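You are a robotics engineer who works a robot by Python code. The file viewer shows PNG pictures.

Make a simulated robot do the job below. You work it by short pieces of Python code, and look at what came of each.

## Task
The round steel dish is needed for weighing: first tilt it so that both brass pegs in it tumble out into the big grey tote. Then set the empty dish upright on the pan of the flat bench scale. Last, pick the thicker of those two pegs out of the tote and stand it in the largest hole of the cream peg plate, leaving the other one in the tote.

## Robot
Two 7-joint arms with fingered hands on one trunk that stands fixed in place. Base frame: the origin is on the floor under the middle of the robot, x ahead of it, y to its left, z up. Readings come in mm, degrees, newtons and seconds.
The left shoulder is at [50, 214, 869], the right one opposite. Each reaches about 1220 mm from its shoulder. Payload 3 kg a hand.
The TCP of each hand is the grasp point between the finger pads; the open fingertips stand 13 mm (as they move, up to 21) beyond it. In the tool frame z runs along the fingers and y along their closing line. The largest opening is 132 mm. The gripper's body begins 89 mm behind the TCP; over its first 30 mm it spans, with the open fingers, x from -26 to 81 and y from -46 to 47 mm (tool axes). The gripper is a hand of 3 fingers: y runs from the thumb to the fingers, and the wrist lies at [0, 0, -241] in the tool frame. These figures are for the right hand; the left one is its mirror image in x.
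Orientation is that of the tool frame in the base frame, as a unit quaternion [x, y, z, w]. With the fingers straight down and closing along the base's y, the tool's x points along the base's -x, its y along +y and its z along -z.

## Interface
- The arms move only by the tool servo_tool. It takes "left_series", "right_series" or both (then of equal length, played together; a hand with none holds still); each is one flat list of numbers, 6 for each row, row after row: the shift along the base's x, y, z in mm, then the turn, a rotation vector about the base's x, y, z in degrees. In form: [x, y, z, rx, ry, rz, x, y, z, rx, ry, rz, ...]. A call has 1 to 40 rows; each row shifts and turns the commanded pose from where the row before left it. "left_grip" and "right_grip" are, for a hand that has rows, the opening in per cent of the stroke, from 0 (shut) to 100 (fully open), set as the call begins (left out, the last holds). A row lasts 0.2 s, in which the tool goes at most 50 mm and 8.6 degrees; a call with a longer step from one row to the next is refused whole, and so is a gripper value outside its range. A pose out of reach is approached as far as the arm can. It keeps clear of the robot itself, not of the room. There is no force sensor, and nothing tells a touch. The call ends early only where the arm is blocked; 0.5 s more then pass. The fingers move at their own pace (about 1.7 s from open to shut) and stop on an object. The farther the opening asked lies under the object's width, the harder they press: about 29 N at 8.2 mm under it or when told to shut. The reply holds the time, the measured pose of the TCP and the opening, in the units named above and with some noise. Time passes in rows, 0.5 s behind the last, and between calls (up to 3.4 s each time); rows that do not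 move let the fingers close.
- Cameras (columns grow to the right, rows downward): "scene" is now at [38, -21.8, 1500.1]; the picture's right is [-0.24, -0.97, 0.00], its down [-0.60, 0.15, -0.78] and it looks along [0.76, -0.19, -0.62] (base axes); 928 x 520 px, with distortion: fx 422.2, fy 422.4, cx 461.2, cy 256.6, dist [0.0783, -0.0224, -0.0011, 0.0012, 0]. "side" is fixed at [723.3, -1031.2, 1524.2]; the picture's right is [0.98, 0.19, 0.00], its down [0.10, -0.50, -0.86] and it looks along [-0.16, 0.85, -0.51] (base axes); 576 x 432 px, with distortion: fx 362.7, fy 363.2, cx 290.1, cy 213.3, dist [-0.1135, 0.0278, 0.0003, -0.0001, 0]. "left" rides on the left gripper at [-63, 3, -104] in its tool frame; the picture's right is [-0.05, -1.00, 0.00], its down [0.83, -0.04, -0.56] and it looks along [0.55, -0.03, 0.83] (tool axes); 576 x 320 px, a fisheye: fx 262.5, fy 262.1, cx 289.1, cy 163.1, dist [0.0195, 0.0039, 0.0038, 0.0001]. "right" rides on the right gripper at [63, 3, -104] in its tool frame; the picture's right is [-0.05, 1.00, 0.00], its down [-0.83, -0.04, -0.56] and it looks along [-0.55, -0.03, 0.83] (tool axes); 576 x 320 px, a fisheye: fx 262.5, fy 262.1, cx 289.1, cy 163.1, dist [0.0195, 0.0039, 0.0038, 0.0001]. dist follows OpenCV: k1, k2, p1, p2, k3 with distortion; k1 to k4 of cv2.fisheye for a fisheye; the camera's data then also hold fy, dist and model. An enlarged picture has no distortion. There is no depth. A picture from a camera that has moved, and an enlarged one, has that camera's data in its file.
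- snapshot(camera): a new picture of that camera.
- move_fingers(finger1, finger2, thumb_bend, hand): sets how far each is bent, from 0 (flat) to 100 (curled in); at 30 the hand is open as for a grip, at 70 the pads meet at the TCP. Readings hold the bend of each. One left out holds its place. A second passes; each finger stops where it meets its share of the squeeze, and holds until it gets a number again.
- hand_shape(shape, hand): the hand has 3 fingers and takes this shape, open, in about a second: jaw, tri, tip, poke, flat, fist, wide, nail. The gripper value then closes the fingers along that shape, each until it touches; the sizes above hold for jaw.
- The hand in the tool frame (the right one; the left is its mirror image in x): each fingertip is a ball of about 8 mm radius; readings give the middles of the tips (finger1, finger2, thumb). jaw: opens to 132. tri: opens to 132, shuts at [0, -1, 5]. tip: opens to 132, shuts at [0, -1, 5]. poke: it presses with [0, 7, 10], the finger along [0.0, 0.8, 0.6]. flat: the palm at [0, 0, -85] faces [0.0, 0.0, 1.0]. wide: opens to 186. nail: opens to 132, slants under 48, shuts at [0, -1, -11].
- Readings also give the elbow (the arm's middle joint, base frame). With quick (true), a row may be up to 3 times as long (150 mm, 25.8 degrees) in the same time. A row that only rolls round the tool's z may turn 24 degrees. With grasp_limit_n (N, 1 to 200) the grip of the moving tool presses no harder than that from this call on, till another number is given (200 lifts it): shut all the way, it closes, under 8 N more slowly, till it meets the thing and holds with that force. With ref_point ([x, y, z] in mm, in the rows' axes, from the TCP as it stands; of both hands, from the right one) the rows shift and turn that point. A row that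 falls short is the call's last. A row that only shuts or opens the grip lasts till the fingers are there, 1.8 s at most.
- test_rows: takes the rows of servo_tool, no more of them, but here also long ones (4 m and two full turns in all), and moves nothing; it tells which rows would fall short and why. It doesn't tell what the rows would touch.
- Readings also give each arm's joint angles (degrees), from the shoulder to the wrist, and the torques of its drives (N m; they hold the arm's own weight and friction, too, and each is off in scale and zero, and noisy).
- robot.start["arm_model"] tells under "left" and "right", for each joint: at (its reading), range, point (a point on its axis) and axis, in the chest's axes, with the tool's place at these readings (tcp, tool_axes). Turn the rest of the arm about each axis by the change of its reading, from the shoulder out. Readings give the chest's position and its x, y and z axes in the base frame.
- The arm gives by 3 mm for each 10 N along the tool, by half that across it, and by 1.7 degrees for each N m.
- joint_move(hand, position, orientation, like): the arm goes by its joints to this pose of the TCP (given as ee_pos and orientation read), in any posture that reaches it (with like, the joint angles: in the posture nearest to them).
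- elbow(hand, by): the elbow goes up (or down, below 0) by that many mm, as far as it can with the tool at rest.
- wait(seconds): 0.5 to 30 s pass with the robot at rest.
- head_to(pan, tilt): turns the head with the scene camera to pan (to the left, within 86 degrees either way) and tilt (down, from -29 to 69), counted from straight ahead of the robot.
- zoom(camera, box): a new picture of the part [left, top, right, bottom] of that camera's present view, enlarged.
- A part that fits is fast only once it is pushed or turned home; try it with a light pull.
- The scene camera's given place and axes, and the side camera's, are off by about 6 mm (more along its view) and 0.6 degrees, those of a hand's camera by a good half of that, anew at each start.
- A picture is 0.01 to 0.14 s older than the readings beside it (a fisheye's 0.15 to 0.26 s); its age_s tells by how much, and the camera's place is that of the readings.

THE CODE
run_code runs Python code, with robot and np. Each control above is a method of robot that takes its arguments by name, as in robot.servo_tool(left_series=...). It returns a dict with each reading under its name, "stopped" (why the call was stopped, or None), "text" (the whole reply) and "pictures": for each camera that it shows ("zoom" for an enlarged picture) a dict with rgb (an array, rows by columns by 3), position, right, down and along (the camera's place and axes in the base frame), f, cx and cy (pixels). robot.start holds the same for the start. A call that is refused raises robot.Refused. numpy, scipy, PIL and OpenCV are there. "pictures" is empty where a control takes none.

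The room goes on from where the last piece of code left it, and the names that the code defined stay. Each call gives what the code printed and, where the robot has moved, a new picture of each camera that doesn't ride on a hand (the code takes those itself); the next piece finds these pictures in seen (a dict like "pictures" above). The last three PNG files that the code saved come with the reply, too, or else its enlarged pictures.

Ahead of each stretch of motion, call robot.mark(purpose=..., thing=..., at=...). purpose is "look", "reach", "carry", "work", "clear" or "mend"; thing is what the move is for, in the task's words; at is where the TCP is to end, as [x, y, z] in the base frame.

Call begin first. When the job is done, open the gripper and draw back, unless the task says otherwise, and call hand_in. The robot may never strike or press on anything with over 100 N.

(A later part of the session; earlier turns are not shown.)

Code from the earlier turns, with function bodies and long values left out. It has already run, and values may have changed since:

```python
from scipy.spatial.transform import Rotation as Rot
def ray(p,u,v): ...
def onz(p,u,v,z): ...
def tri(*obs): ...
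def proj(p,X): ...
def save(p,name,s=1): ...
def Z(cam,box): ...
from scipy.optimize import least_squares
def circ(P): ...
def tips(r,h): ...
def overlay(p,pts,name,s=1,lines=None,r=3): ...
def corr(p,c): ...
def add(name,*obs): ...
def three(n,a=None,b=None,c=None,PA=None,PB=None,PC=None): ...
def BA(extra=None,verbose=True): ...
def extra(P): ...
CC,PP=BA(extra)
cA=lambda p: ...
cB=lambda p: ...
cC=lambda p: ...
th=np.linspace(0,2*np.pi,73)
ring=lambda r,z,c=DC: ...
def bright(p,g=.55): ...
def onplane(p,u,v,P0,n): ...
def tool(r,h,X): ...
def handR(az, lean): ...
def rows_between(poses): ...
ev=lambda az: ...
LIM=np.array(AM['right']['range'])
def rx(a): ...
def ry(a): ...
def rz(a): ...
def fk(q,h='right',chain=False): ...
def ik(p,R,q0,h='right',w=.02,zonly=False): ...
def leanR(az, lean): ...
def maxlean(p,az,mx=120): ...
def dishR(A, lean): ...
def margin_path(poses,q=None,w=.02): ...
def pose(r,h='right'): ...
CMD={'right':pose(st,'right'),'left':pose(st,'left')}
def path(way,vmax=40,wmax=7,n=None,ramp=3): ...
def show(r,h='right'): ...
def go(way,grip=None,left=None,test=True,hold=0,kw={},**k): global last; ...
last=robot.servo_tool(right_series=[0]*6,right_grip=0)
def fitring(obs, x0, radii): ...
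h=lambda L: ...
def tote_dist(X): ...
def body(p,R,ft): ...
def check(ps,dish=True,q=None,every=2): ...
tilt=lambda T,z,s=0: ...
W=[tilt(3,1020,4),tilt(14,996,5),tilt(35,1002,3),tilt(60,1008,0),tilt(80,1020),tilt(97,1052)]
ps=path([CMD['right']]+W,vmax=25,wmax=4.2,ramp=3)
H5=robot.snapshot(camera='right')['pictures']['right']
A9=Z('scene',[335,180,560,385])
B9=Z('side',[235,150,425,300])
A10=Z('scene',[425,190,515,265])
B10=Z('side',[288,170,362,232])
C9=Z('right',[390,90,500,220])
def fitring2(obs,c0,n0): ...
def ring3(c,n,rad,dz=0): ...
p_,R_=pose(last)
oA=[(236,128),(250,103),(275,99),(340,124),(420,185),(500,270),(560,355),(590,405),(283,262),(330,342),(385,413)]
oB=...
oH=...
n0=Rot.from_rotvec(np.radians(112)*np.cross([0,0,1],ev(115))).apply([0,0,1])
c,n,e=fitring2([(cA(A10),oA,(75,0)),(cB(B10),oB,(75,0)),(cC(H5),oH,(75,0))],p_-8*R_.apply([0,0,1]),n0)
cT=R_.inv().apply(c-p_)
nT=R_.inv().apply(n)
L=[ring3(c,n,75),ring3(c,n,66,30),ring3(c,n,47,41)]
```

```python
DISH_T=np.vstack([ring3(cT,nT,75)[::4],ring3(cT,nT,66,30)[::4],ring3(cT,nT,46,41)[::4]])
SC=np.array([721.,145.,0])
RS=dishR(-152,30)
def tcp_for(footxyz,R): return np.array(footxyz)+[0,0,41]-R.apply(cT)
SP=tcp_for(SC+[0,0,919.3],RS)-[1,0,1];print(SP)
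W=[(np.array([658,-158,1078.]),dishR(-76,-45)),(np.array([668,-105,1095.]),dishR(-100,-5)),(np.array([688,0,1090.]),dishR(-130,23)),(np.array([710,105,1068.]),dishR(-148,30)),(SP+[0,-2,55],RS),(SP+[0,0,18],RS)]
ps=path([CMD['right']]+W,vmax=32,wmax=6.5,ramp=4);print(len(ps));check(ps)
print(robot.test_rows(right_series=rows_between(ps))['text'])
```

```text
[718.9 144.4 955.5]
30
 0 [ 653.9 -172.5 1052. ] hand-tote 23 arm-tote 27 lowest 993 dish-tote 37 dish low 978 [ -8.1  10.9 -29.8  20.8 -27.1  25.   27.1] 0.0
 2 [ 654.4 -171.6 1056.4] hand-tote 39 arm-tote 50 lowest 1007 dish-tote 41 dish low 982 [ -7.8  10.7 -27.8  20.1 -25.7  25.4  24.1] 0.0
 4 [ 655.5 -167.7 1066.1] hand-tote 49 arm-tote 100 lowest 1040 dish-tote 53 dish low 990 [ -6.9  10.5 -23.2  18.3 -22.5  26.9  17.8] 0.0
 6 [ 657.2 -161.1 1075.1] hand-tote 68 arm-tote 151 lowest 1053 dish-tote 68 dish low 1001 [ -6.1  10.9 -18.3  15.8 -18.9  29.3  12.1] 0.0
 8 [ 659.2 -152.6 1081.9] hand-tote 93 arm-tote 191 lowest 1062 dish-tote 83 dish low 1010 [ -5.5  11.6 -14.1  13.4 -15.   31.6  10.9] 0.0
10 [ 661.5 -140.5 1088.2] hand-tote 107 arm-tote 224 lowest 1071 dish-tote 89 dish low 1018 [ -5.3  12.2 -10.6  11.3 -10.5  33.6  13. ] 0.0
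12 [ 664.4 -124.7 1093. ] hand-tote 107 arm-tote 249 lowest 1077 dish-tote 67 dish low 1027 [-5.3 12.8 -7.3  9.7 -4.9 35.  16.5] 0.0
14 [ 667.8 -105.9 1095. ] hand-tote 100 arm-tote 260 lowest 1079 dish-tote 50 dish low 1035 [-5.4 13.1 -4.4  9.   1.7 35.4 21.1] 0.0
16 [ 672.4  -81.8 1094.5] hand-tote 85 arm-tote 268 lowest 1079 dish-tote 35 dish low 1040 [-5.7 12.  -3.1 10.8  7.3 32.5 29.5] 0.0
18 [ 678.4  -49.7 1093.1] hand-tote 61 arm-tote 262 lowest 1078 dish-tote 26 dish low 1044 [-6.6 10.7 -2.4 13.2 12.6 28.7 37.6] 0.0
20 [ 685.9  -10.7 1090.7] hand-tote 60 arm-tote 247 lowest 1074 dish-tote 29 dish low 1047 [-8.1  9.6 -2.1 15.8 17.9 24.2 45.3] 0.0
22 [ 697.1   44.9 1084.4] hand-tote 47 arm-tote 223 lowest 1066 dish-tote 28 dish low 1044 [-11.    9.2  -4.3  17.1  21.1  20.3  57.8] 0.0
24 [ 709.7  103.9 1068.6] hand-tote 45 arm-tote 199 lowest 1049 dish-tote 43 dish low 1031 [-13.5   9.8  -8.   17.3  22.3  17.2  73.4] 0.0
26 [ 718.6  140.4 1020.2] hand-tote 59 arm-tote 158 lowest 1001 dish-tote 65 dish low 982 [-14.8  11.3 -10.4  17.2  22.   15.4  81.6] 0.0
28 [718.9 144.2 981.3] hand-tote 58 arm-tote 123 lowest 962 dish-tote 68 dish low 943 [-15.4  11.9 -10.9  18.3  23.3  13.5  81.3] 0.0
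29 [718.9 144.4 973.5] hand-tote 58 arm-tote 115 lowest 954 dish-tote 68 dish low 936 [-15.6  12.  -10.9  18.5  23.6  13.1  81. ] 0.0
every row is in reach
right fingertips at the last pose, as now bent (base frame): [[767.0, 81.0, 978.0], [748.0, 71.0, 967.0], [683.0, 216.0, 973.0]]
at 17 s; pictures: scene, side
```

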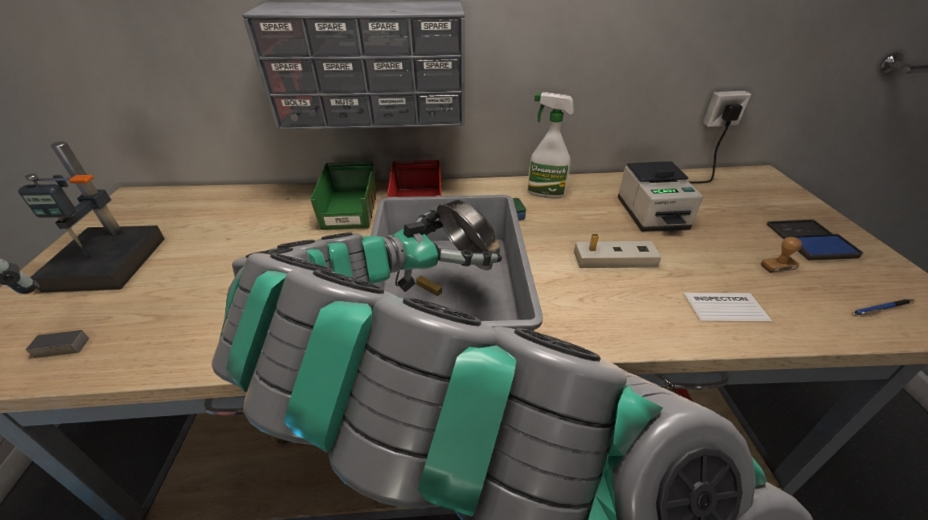

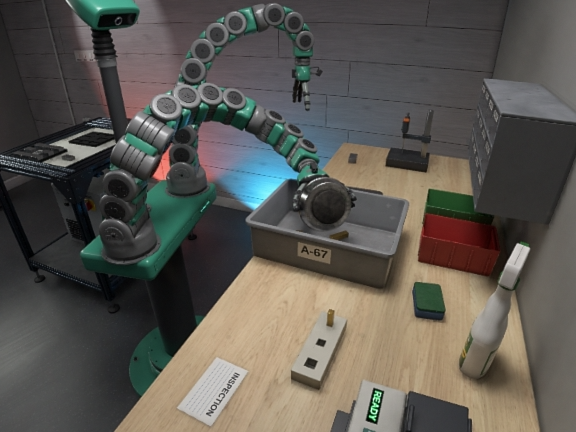

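```python
robot.mark(purpose='carry',thing='round steel dish',at=[float(x) for x in SP])
go(W,vmax=32,wmax=6.5,ramp=4)
p_,R_=pose(last);c=p_+R_.apply(cT);n=R_.apply(nT)
L=[ring3(c,n,75),ring3(c,n,65,30),ring3(c,n,45,41)]
H6=robot.snapshot(camera='right')['pictures']['right'];overlay(cC(bright(H6,.8)),tips(last,'right'),'h1.png',2,L[:1])
A11=Z('scene',[235,235,365,355]);overlay(cA(bright(A11,.7)),tips(last,'right'),'a8.png',1,L)
B11=Z('side',[315,140,400,205]);overlay(cB(bright(B11,.7)),tips(last,'right'),'b8.png',1.6,L)
```

```text
rows 29
t 23.5 stopped None right [719.3 144.6 973.8] err [0.4 0.2 0.3] [-0.3 -0.6 -0.1] w 132.2 q [-21.2, 12.1, -6.2, 18.9, 13.0, 12.6, 85.0] bend [34.0, 25.0, 31.0] tips [[12.0, 67.2, 7.2], [-11.8, 80.2, 2.3], [0.4, -78.0, 3.2]]
at 24 s; pictures: scene, side, h1.png, a8.png, b8.png
```

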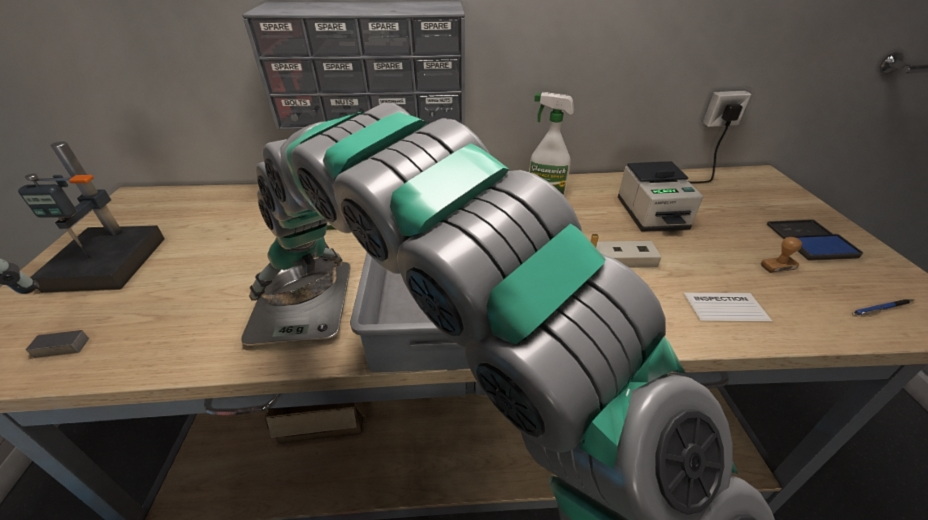

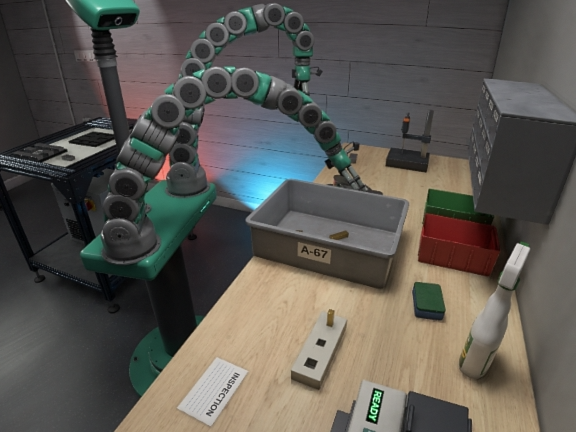

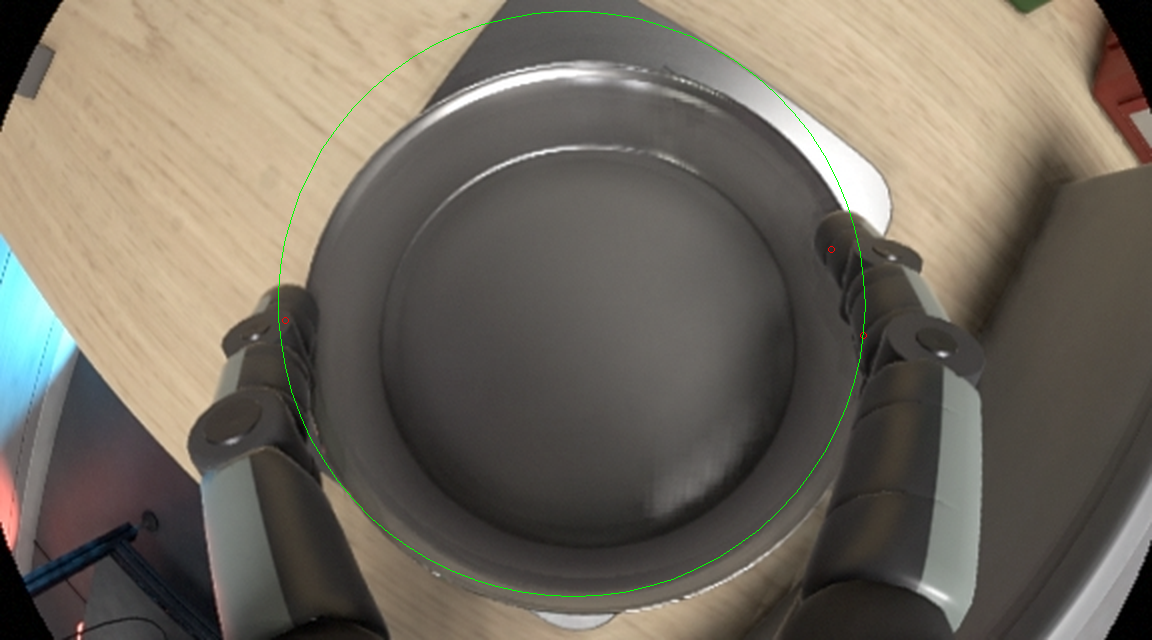

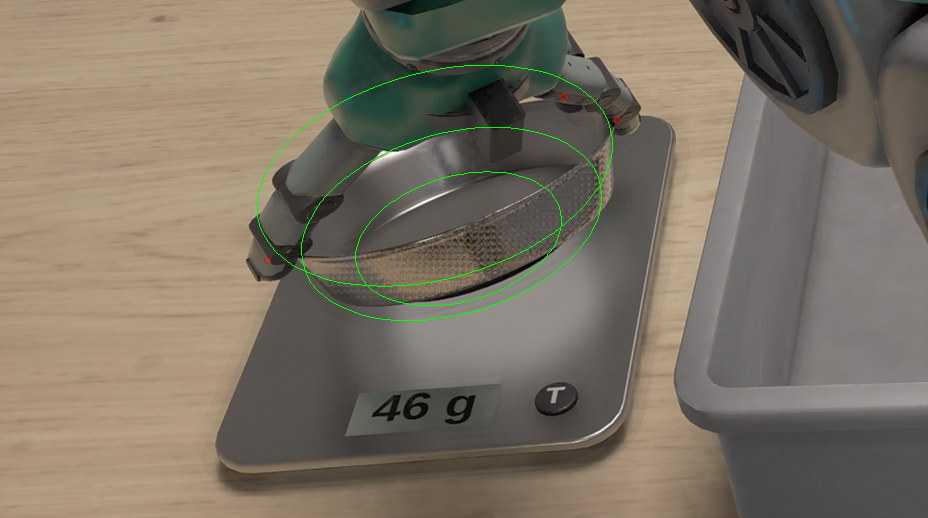

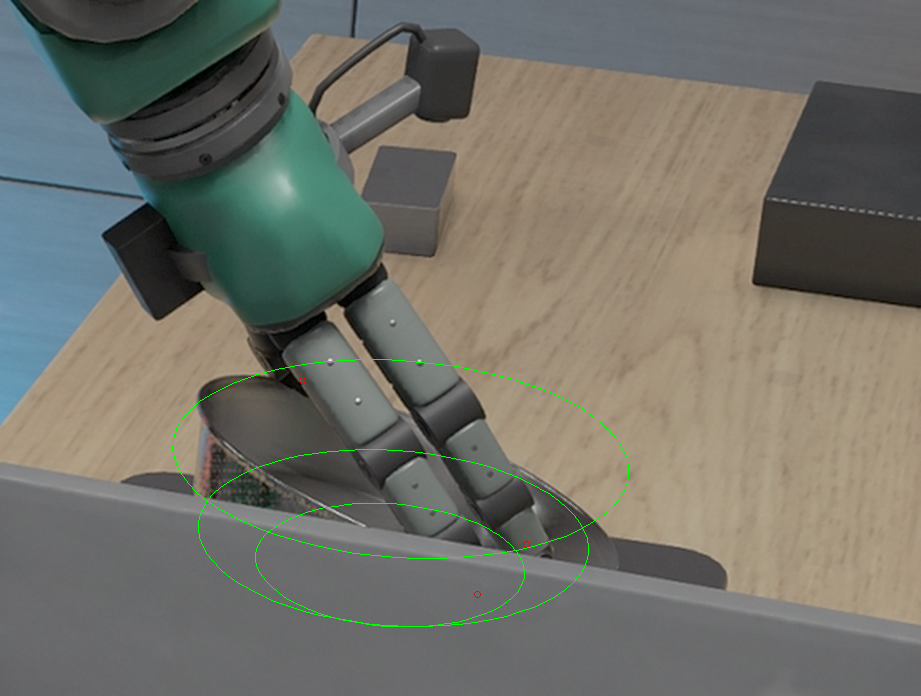

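```python
oH=h([(310,280),(345,190),(430,108),(520,68),(590,61),(690,76),(770,125),(830,190),(800,512),(720,578),(620,610),(520,606),(430,572),(370,525)])
oA=[(303,259),(350,256),(430,238),(510,203),(580,165),(610,135),(545,100)]
oB=[(u/1.6,v/1.6) for u,v in [(199,400),(215,381),(260,376),(215,435),(280,480),(360,525),(520,468),(580,510),(615,550)]]
n0=Rot.from_rotvec(np.radians(20)*np.cross([0,0,1],ev(28))).apply([0,0,1])
c,n,e=fitring2([(cA(A11),oA,(75,0)),(cB(B11),oB,(75,0)),(cC(H6),oH,(75,0))],p_,n0)
cT=R_.inv().apply(c-p_);nT=R_.inv().apply(n);print(c,np.round(n,3).tolist(),np.degrees(np.arccos(n[2])),np.degrees(np.arctan2(n[1],n[0])),e,'tool c',cT,'n',np.round(nT,3).tolist(),'lean',np.degrees(np.arctan2(nT[0],-nT[2])))
for t in last['right_fingertips']:
    d=np.array(t)-cT;print('tip below rim',-d@nT,'radial',np.linalg.norm(d-(d@nT)*nT))
L=[ring3(c,n,75),ring3(c,n,65,30),ring3(c,n,45,41)]
for l in L: print(l[np.argmin(l[:,2])])
overlay(cC(bright(H6,.8)),tips(last,'right'),'h1.png',2,L[:1])
overlay(cA(bright(A11,.7)),tips(last,'right'),'a8.png',1,L)
overlay(cB(bright(B11,.7)),tips(last,'right'),'b8.png',1.6,L)
```

```text
[725.2 143.7 970.7] [0.295, 0.15, 0.944] 19.33310631280037 26.90817342784257 1.0236082614217503 tool c [2.6 3.5 5.1] n [0.762, 0.014, -0.647] lean 49.68430361409114
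tip below rim -6.733853491920731 radial 64.09099566301163
tip below rim 8.05539422320147 radial 77.68579235927051
tip below rim 1.6022359946769282 radial 81.51883427271089
[789.2 173.9 945.9]
[771.8 165.4 920.9]
[751.5 155.7 917.2]
at 24 s; pictures: h1.png, a8.png, b8.png
```

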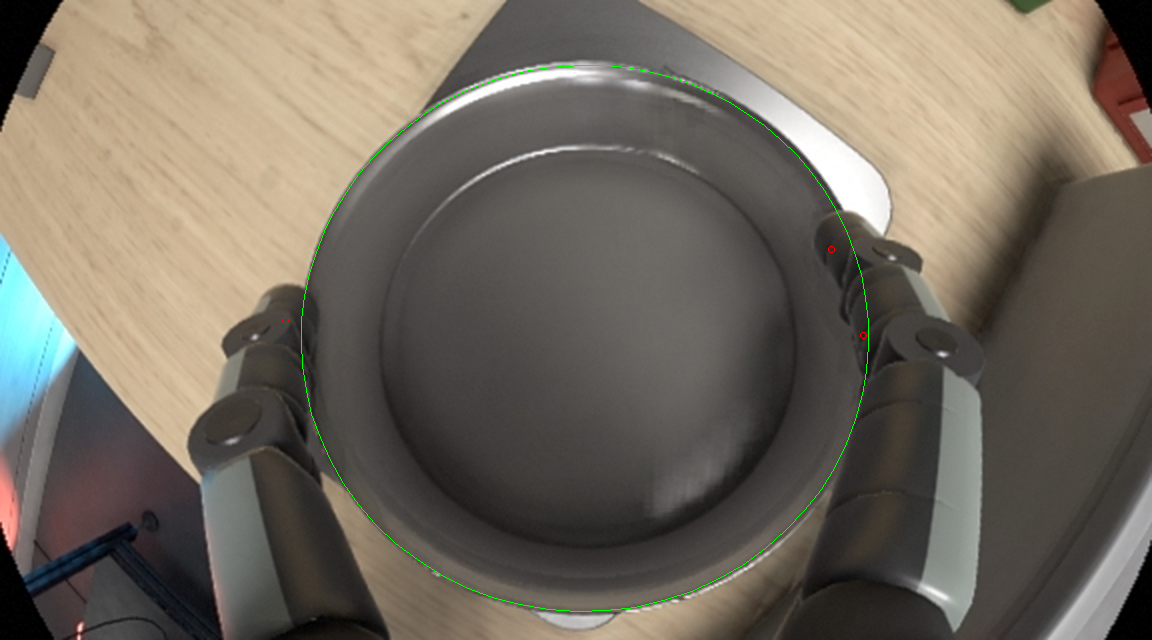

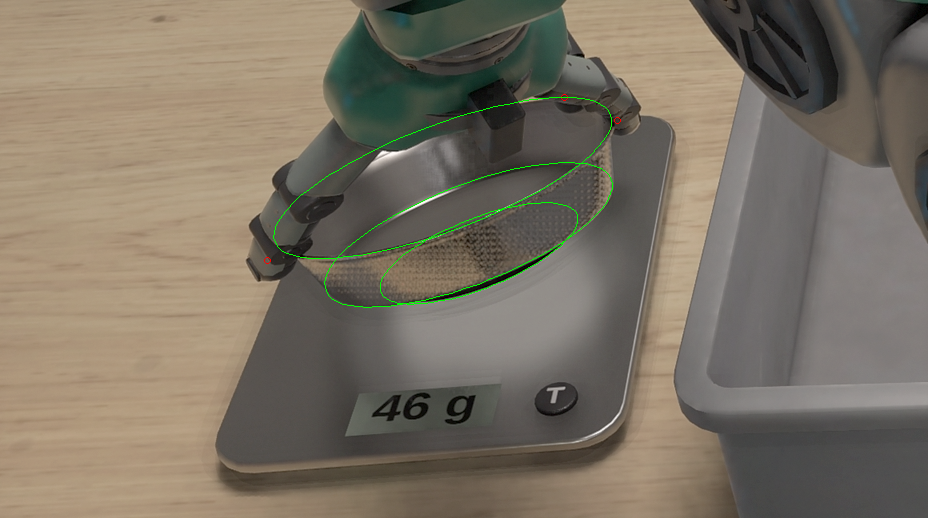

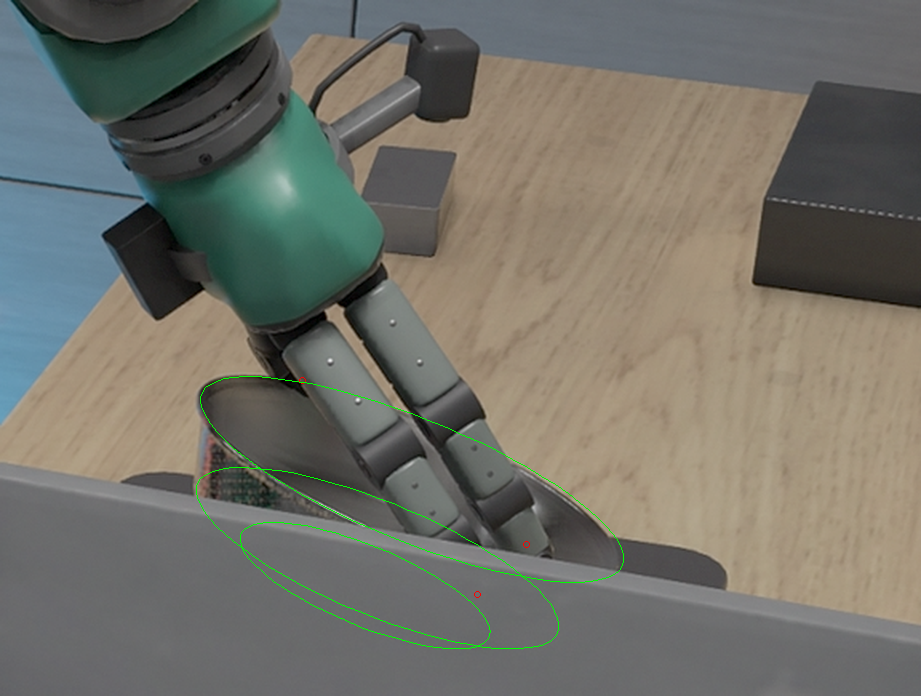

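```python
piv=np.array([751.5,155.7,918.5]);axis=np.cross(n,[0,0,1.]);axis/=np.linalg.norm(axis)
p0,R0_=CMD['right']
def about(a,s=0):
    Q=Rot.from_rotvec(np.radians(a)*axis);return (piv+Q.apply(p0-piv),Q*R0_)
W=[about(6.5),about(13),about(19.3)]
DISH_T=np.vstack([ring3(cT,nT,75)[::4],ring3(cT,nT,66,30)[::4],ring3(cT,nT,46,41)[::4]])
ps=path([CMD['right']]+W,vmax=10,wmax=4,ramp=2);check(ps)
robot.mark(purpose='carry',thing='round steel dish',at=[float(x) for x in W[-1][0]])
go(W,vmax=10,wmax=4,ramp=2)
p_,R_=pose(last);c=p_+R_.apply(cT);n=R_.apply(nT);print(c,n)
L=[ring3(c,n,75),ring3(c,n,65,30),ring3(c,n,45,41)]
H6=robot.snapshot(camera='right')['pictures']['right'];overlay(cC(bright(H6,.8)),tips(last,'right'),'h1.png',2,L[:1])
A11=Z('scene',[235,235,365,355]);overlay(cA(bright(A11,.7)),tips(last,'right'),'a8.png',1,L)
B11=Z('side',[315,140,400,205]);overlay(cB(bright(B11,.7)),tips(last,'right'),'b8.png',1.6,L)
```

```text
0 [718.9 144.4 973.5] hand-tote 58 arm-tote 115 lowest 954 dish-tote 69 dish low 916 [-21.3  12.2  -6.   18.8  13.3  12.6  84.8] 0.0
 2 [714.1 141.9 969.8] hand-tote 52 arm-tote 94 lowest 949 dish-tote 65 dish low 916 [-23.2  11.   -5.1  21.7  15.3   8.2  81.5] 0.0
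 4 [708.3 139.  964. ] hand-tote 43 arm-tote 63 lowest 943 dish-tote 61 dish low 916 [-26.8  10.   -2.   25.   15.5   2.2  77.4] 0.0
 6 [704.4 137.  959.1] hand-tote 24 arm-tote 38 lowest 937 dish-tote 58 dish low 916 [-29.1   9.5   1.   27.2  12.7  -2.3  75.9] 0.0
rows 6
t 25.2 stopped None right [704.2 137.7 961.8] err [-0.2  0.7  2.7] [ 0.  -0.3 -0.1] w 132.1 q [-28.9, 9.5, 0.6, 27.2, 12.0, -2.3, 77.3] bend [34.0, 26.0, 31.0] tips [[12.0, 67.2, 7.2], [-12.6, 78.7, 3.3], [0.6, -77.5, 1.9]]
[710.7 137.2 960.5] [ 0. -0.  1.]
at 25 s; pictures: scene, side, h1.png, a8.png, b8.png
```

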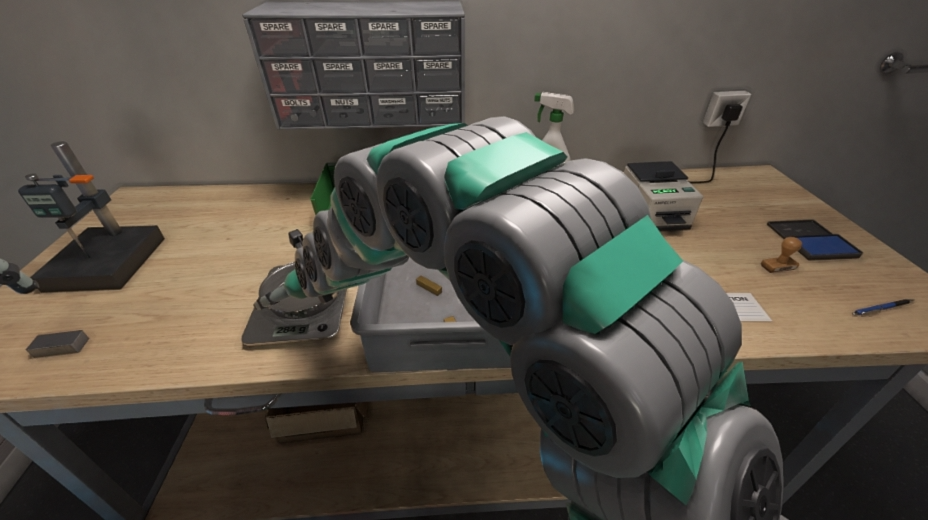

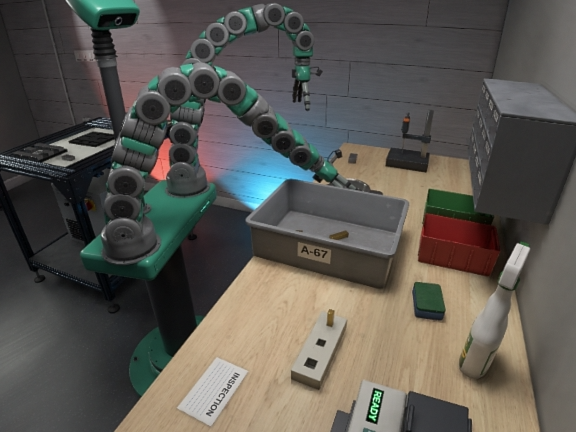

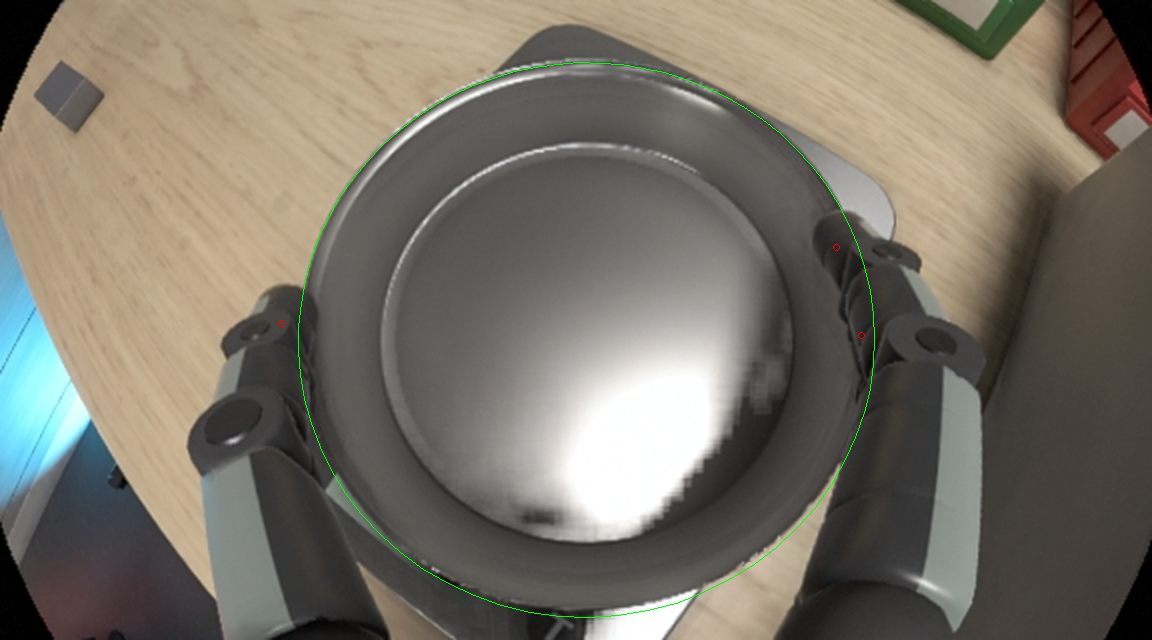

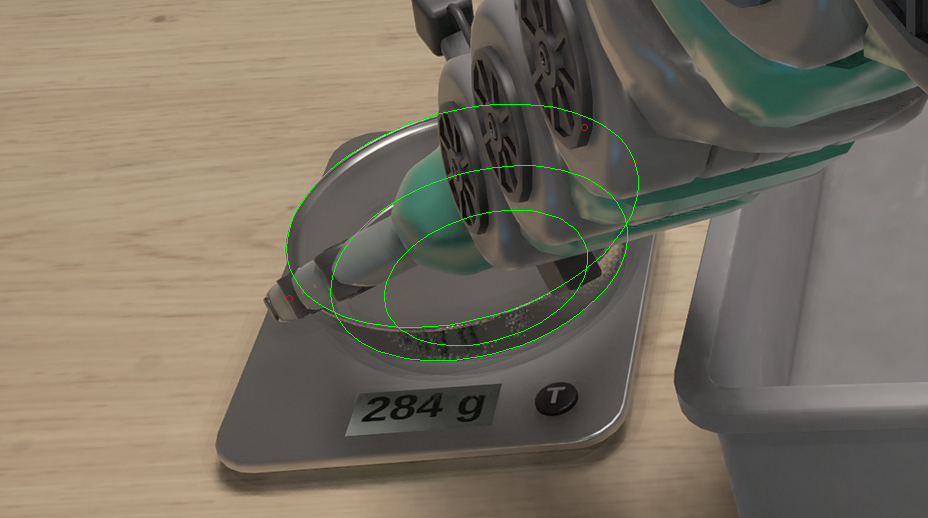

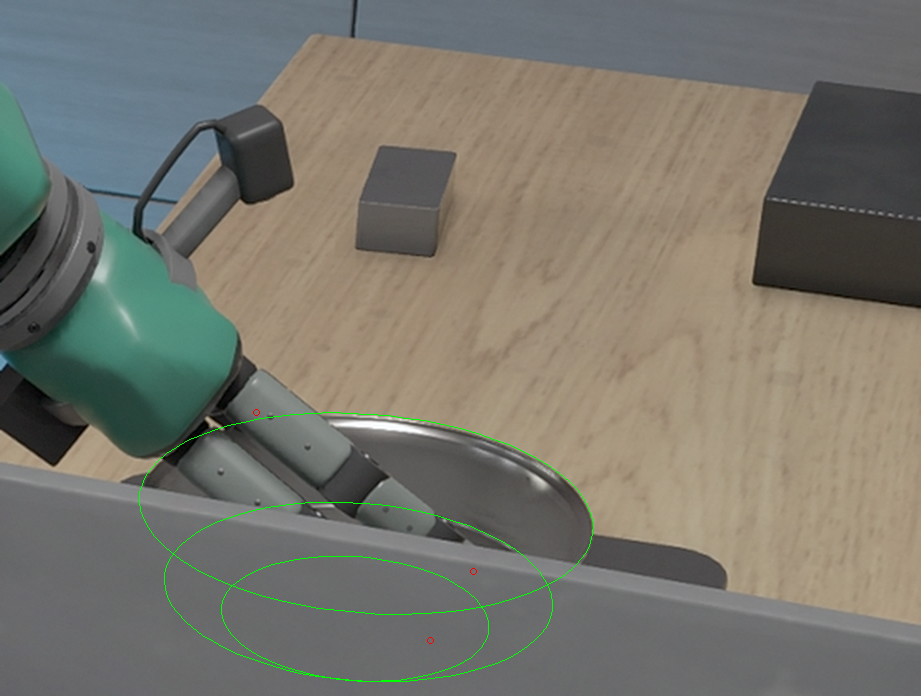

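```python
robot.mark(purpose='clear',thing='round steel dish',at=[690.,120.,1060.])
last=robot.servo_tool(right_series=[0]*6,right_grip=94);show(last)
A12=Z('scene',[395,262,485,335]);save(bright(A12,.75),'a8.png')
B12=Z('side',[285,205,365,260]);save(bright(B12,.75),'b8.png',1.6)
H6=robot.snapshot(camera='right')['pictures']['right'];save(bright(H6,.8),'h1.png',2)
```

```text
t 26.8 stopped None right [705.4 137.6 959.7] err [1.  0.6 0.6] [ 0.1  0.1 -0.2] w 173.8 q [-28.9, 9.5, 0.6, 27.1, 12.0, -2.2, 77.3] bend [9.0, 9.0, 0.0] tips [[12.3, 97.1, -9.0], [-12.2, 96.0, -8.1], [-0.1, -96.7, -11.3]]
at 27 s; pictures: scene, side, a8.png, b8.png, h1.png
```

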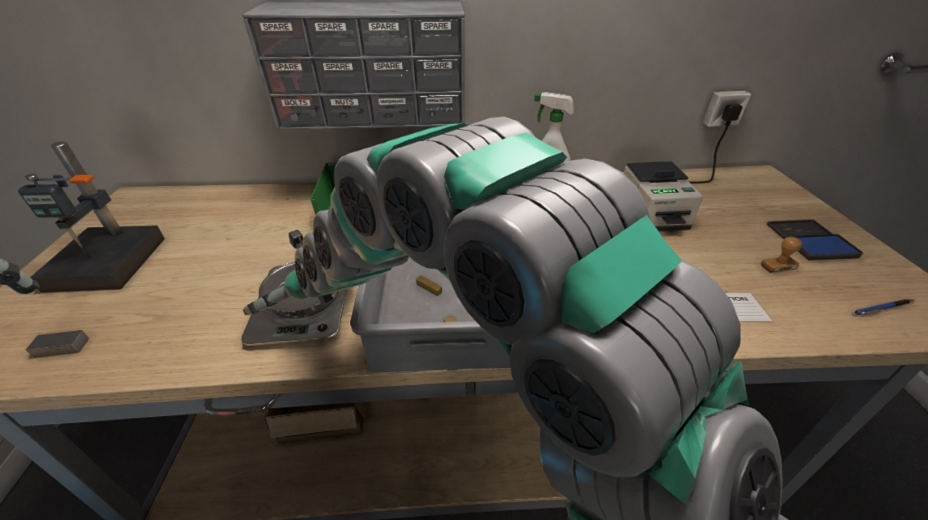

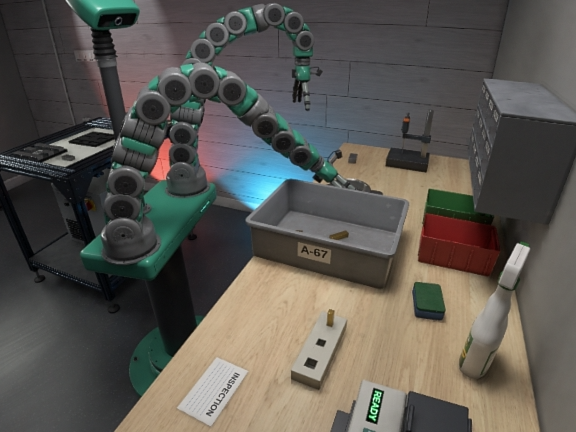

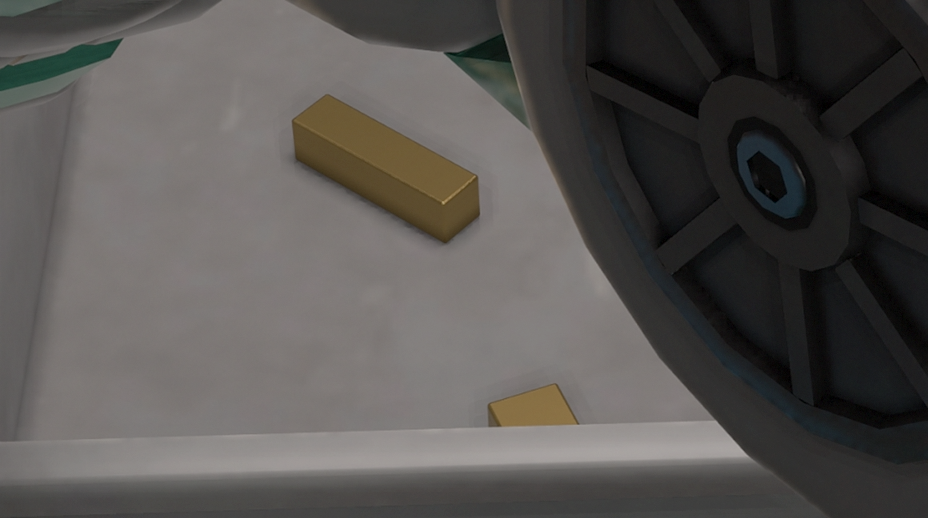

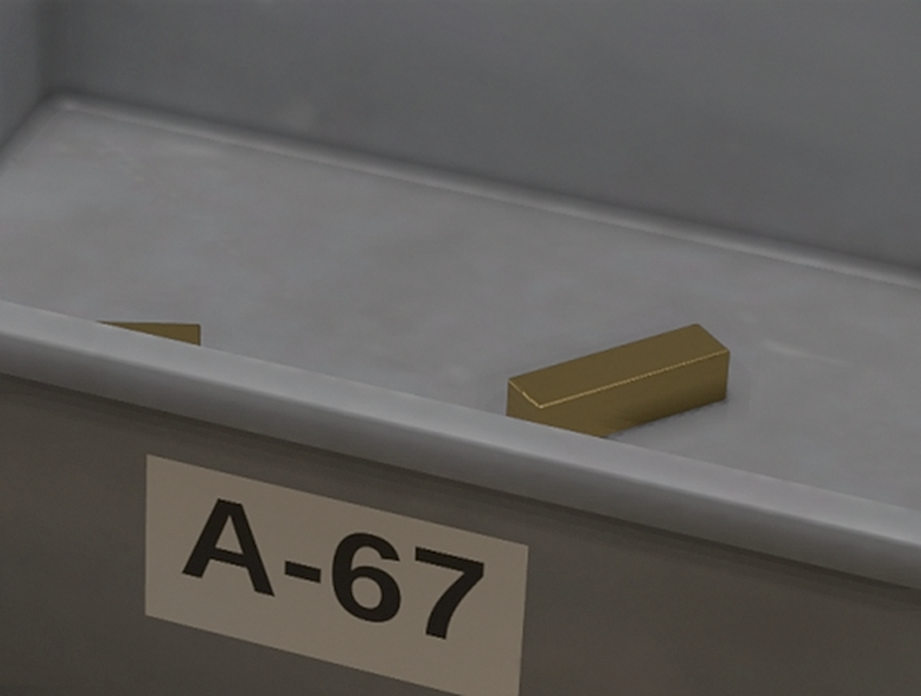

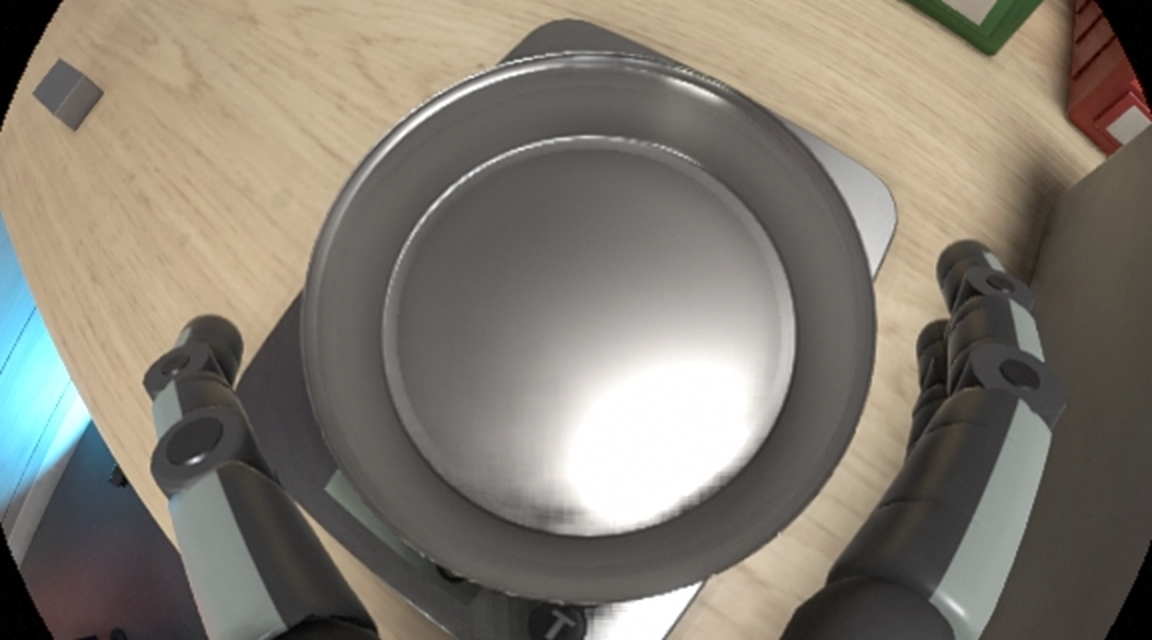

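```python
b=lambda u,v:(u/1.6-.19,v/1.6-.19)
Q=[]
for a_,b_ in [((443,205),b(510,380)),((478,176),b(541,407)),((328,94),b(729,351)),((292,121),b(698,323))]:
    X,e=tri((cA(A12),*a_),(cB(B12),*b_));Q.append(X);print(X,e)
print([np.linalg.norm(Q[i]-Q[i-1]).round(1) for i in range(4)])
print('bottom',tri((cA(A12),296,158),(cB(B12),*b(698,372))) , tri((cA(A12),480,215),(cB(B12),*b(541,455))))
for z in (919,921,923,925,927):
    u,v,w=[onz(cA(A12),*q,z) for q in [(488,404),(556,383),(580,425)]]
    print(z,u,v,w,np.linalg.norm(u-v),'side',onz(cB(B12),*b(200,324),z),onz(cB(B12),*b(105,321),z))
# bottom corner of the visible peg by height under its top corner
for dz in (14,15,16,19): print(dz,proj(cA(A12),Q[0]-[0,0,dz]),proj(cA(A12),Q[3]-[0,0,dz]))
```

```text
[ 668.1 -117.7  919.1] [0.1, 0.1]
[ 677.2 -129.8  919.6] [0.1, 0.1]
[723.8 -94.  919.6] [0.1, 0.1]
[714.9 -81.6 919.4] [0.0, 0.0]
[np.float64(59.1), np.float64(15.1), np.float64(58.8), np.float64(15.3)]
bottom (array([716. , -81.8, 903.8]), [0.1, 0.1]) (array([ 677.7, -129.7,  904.2]), [0.4, 0.4])
919 [ 589.  -113.9  919. ] [ 591.9 -133.1  919. ] [ 575.5 -135.8  919. ] 19.436364007677255 side [ 583.8 -106.   919. ] [ 558.5 -109.2  919. ]
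921 [ 587.1 -113.6  921. ] [ 590.  -132.7  921. ] [ 573.7 -135.4  921. ] 19.369666958976122 side [ 584.2 -109.   921. ] [ 559.  -112.3  921. ]
923 [ 585.2 -113.2  923. ] [ 588.1 -132.3  923. ] [ 571.9 -135.   923. ] 19.302969910274985 side [ 584.7 -112.1  923. ] [ 559.6 -115.3  923. ]
925 [ 583.3 -112.9  925. ] [ 586.3 -131.9  925. ] [ 570.  -134.5  925. ] 19.236272861573838 side [ 585.2 -115.1  925. ] [ 560.1 -118.3  925. ]
927 [ 581.4 -112.6  927. ] [ 584.4 -131.5  927. ] [ 568.2 -134.1  927. ] 19.16957581287272 side [ 585.6 -118.2  927. ] [ 560.6 -121.4  927. ]
14 [[445.3 241. ]] [[295.5 156.4]]
15 [[445.4 243.5]] [[295.7 158.9]]
16 [[445.6 246. ]] [[296.  161.4]]
19 [[446.  253.6]] [[296.7 168.9]]
at 27 s; pictures: none, as the robot has not moved
```

```python
HC=np.mean([PP[k] for k in('hNR','hFR','hFL','hNL')],0);print(HC)
e1=(PP['pNL']-PP['pNR'])+(PP['pFL']-PP['pFR']);AZP=np.degrees(np.arctan2(e1[1],e1[0]))-90;print(AZP)
def insR(az,pitch): return dishR(az+180,90-pitch)   # hand points to az, pitch below horizontal, camera up
for az in (AZP,AZP+90):
  for pitch in (8,12,16,20,25,30):
    R=insR(az,pitch);p=HC+[0,0,20]-8*ev(az);best=None
    for q0 in ([20,5,5,30,0,-10,80],[40,10,-10,30,30,-10,60],[0,10,25,30,-30,-10,100],[60,15,0,20,-60,20,100],[20,10,10,25,100,20,-20],[20,10,10,25,-100,20,170]):
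        q,a,b_=ik(p,R,np.array(q0,float),w=.005)
        m=np.min(np.minimum(q-LIM[:,0],LIM[:,1]-q));ch=fk(q,chain=True)[2]
        if best is None or (a+b_,-m)<best[0] or (a+b_<.3 and m>-best[0][1]): best=((a+b_,-m),q,a,b_,ch[5:-1,2].min())
    print(round(az),pitch,best[1],round(best[2],1),round(best[3],1),round(best[4]))
for l in (12,16,20):
    print(l,ik(np.array([568,-125,925.]),leanR(8,l),np.array([-10,10,0,20,0,30,85.])))
    print(l,ik(np.array([590,-122,1060.]),leanR(8,l),np.array([-10,10,0,20,0,30,85.])))
```

```text
[ 678.  -583.6  930. ]
-13.71427909414848
-14 8 [ 38.4  12.9  23.3  32.8 -49.1 -18.   67.6] 0.0 0.0 984
-14 12 [ 37.8  12.   21.9  32.6 -45.1 -16.3  69.1] 0.0 0.0 1000
-14 16 [ 36.9  11.2  20.8  32.2 -41.7 -14.4  70.5] 0.0 0.0 1017
-14 20 [ 37.8  10.6  14.5  31.9 -38.6 -13.9  80.6] 0.0 0.0 1033
-14 25 [ 33.7   9.8  20.1  30.8 -35.   -9.3  70.9] 0.0 0.0 1052
-14 30 [ 32.5   9.4  17.8  29.9 -33.9  -6.9  76.1] 0.0 0.0 1071
76 8 [  67.7   31.7   -7.6   -0.8 -102.7  -39.   171.5] 23.5 11.0 988
76 12 [  66.6   30.9   -7.1   -0.5 -106.   -39.   169.9] 22.8 10.6 1004
76 16 [ 65.3  30.   -6.5  -0.2  70.6  39.  -11.5] 22.0 10.0 1020
76 20 [ 63.8  29.3  -5.9   0.1  67.2  39.  -12.8] 21.0 9.5 1035
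76 25 [ 61.8  28.4  -5.1   0.3  62.8  39.  -14.2] 19.7 8.7 1054
76 30 [ 59.7  27.7  -4.3   0.4  58.4  39.  -15.3] 18.1 7.8 1072
12 (array([-9.1, 11.2, -0.4, 20. ,  1. , 26.1, 91.2]), np.float64(0.0009315938477536125), np.float64(0.00043994838803483106))
12 (array([-9.3, 11.2, -0.1, 13.4,  0.4, 35. , 91.5]), np.float64(0.005684099014322239), np.float64(0.0018390989937577215))
16 (array([-9.2, 12.3, -0.3, 18.6,  0.8, 28.3, 91.2]), np.float64(0.0008445294999969412), np.float64(0.00021961555371620105))
16 (array([-9.4, 12.5,  0. , 11.7,  0.4, 37.3, 91.5]), np.float64(0.008214515216756998), np.float64(0.0025861152163134528))
20 (array([-9.2, 13.4, -0.1, 17.1,  0.7, 30.5, 91.3]), np.float64(0.00218513339978369), np.float64(0.0007205665659249614))
20 (array([-9.4, 13.4,  0. , 10.5,  0.5, 39. , 91.5]), np.float64(2.063195151123987), np.float64(0.8296705625200407))
at 27 s; pictures: none, as the robot has not moved
```

```python
PAZ=8.;far=np.array([586.5,-122.7,913.8]);pa=ev(PAZ)
RP=leanR(PAZ,12);zp=RP.as_matrix()[:,2]
def graspTCP(far,pa,R,frombottom=41,hth=13.5):
    m=far-(60-frombottom)*pa;m[2]=904.3+hth
    return m-8.5*R.as_matrix()[:,2]
GP2=graspTCP(far,pa,RP);PRE2=GP2-62*zp;print(GP2,PRE2)
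W1=[(np.array([698,133,1000.]),dishR(-153,45)),(np.array([680,115,1062.]),dishR(-156,34))]
W2=[(np.array([645,20,1078.]),dishR(-163,14)),(np.array([603,-95,1052.]),dishR(-170,-6)),(PRE2,RP)]
ps=path([CMD['right']]+W1+W2);check(ps,dish=False)
robot.mark(purpose='clear',thing='round steel dish',at=[680.,115.,1062.])
go(W1,vmax=35,ramp=2)
robot.mark(purpose='reach',thing='thicker brass peg',at=[float(x) for x in GP2])
go(W2,grip=20,vmax=38,ramp=3)
H7=robot.snapshot(camera='right')['pictures']['right'];overlay(cC(bright(H7,.8)),tips(last,'right'),'h1.png',2)
A12=Z('scene',[235,235,365,355]);save(bright(A12,.75),'a8.png')
```

```text
[ 569.4 -125.1  926.1] [ 582.2 -123.3  986.8]
 0 [704.4 137.  959.1] hand-tote 24 arm-tote 38 lowest 944 [-29.    9.5   0.8  27.2  11.7  -2.3  77.2] 0.0
 2 [698.9 133.7 995.2] hand-tote 29 arm-tote 86 lowest 980 [-27.    8.6  -2.1  25.7  13.8   2.   80.2] 0.0
 4 [ 681.1  116.5 1060.7] hand-tote 34 arm-tote 181 lowest 1048 [-22.7   7.9  -5.5  21.2  11.   12.3  89.3] 0.0
 6 [ 660.4   66.4 1074.9] hand-tote 50 arm-tote 218 lowest 1065 [-19.1   8.3  -5.   18.3   8.5  19.8  92.3] 0.0
 8 [ 637.8   -0.6 1077. ] hand-tote 85 arm-tote 236 lowest 1070 [-15.1   8.9  -3.7  16.2   6.3  25.9  92.5] 0.0
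10 [ 614.6  -68.9 1063.6] hand-tote 44 arm-tote 235 lowest 1059 [-10.8   9.7  -2.4  15.3   4.5  29.9  91.1] 0.0
12 [ 590.7 -114.4 1021.3] hand-tote 24 arm-tote 204 lowest 1016 [-7.8 10.6 -1.8 16.   3.2 31.2 90.5] 0.0
14 [ 582.2 -123.3  986.8] hand-tote 24 arm-tote 175 lowest 981 [-7.2 11.1 -1.8 17.1  3.2 30.2 90.5] 0.0
rows 5
t 28.3 stopped None right [ 680.1  115.8 1062.4] err [0.1 0.8 0.4] [ 0.1 -0.4 -0.5] w 173.3 q [-21.5, 7.8, -6.6, 21.0, 13.4, 12.7, 88.9] bend [9.0, 10.0, 0.0] tips [[12.3, 97.1, -9.0], [-12.1, 94.8, -8.6], [-0.1, -96.7, -11.3]]
rows 11
t 31.0 stopped None right [ 583.7 -122.6  986.4] err [ 1.5  0.7 -0.4] [-0.4 -0.2  0.1] w 37.7 q [-5.1, 11.1, -3.6, 16.9, 5.8, 30.3, 89.9] bend [62.0, 62.0, 57.0] tips [[12.0, 22.1, 3.9], [-12.1, 20.9, 3.7], [0.7, -27.6, 3.3]]
at 31 s; pictures: scene, side, h1.png, a8.png
```

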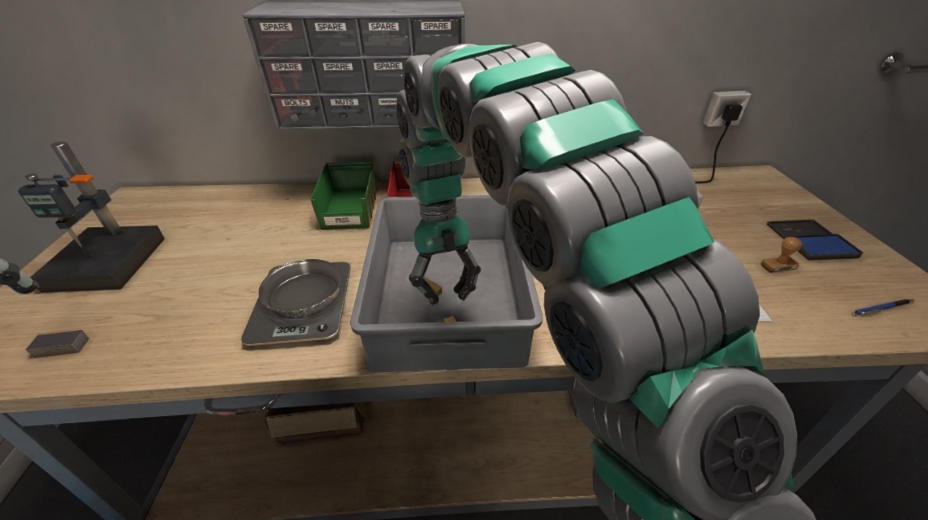

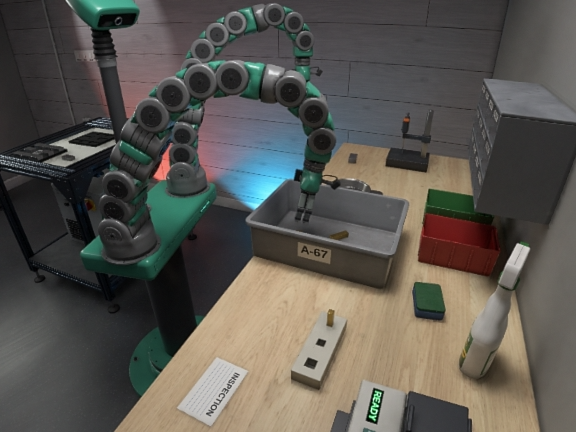

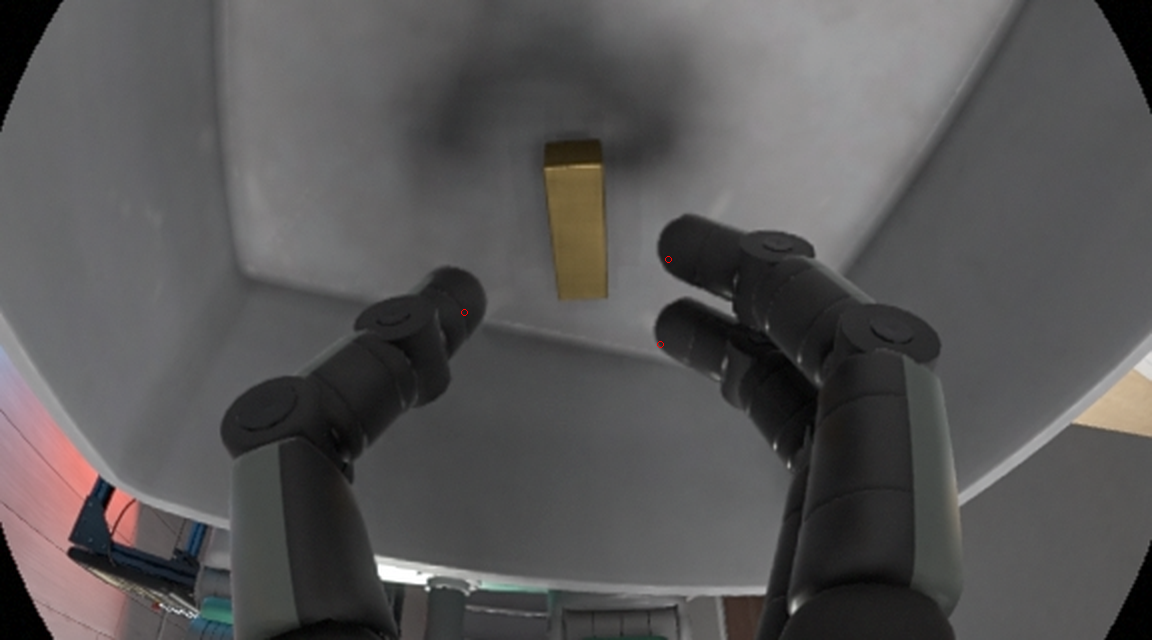

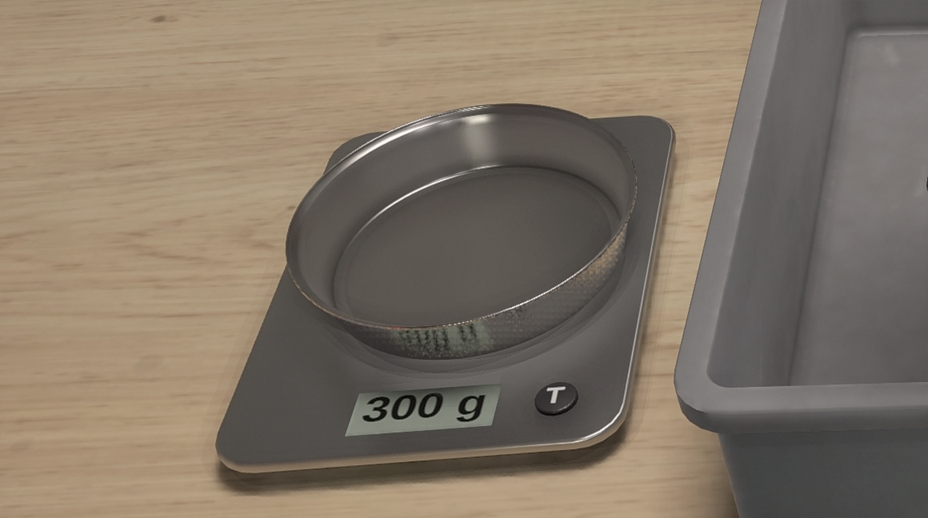

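```python
A13=Z('scene',[400,245,490,330]);overlay(cA(bright(A13,.6)),tips(last,'right'),'a8.png')
B13=Z('side',[275,180,345,240]);overlay(cB(bright(B13,.6)),tips(last,'right'),'b8.png',1.6)
C13=Z('right',[205,55,375,195]);overlay(cC(bright(C13,.7)),tips(last,'right'),'h1.png',1.6)
```

```text
at 31 s; pictures: a8.png, b8.png, h1.png
```

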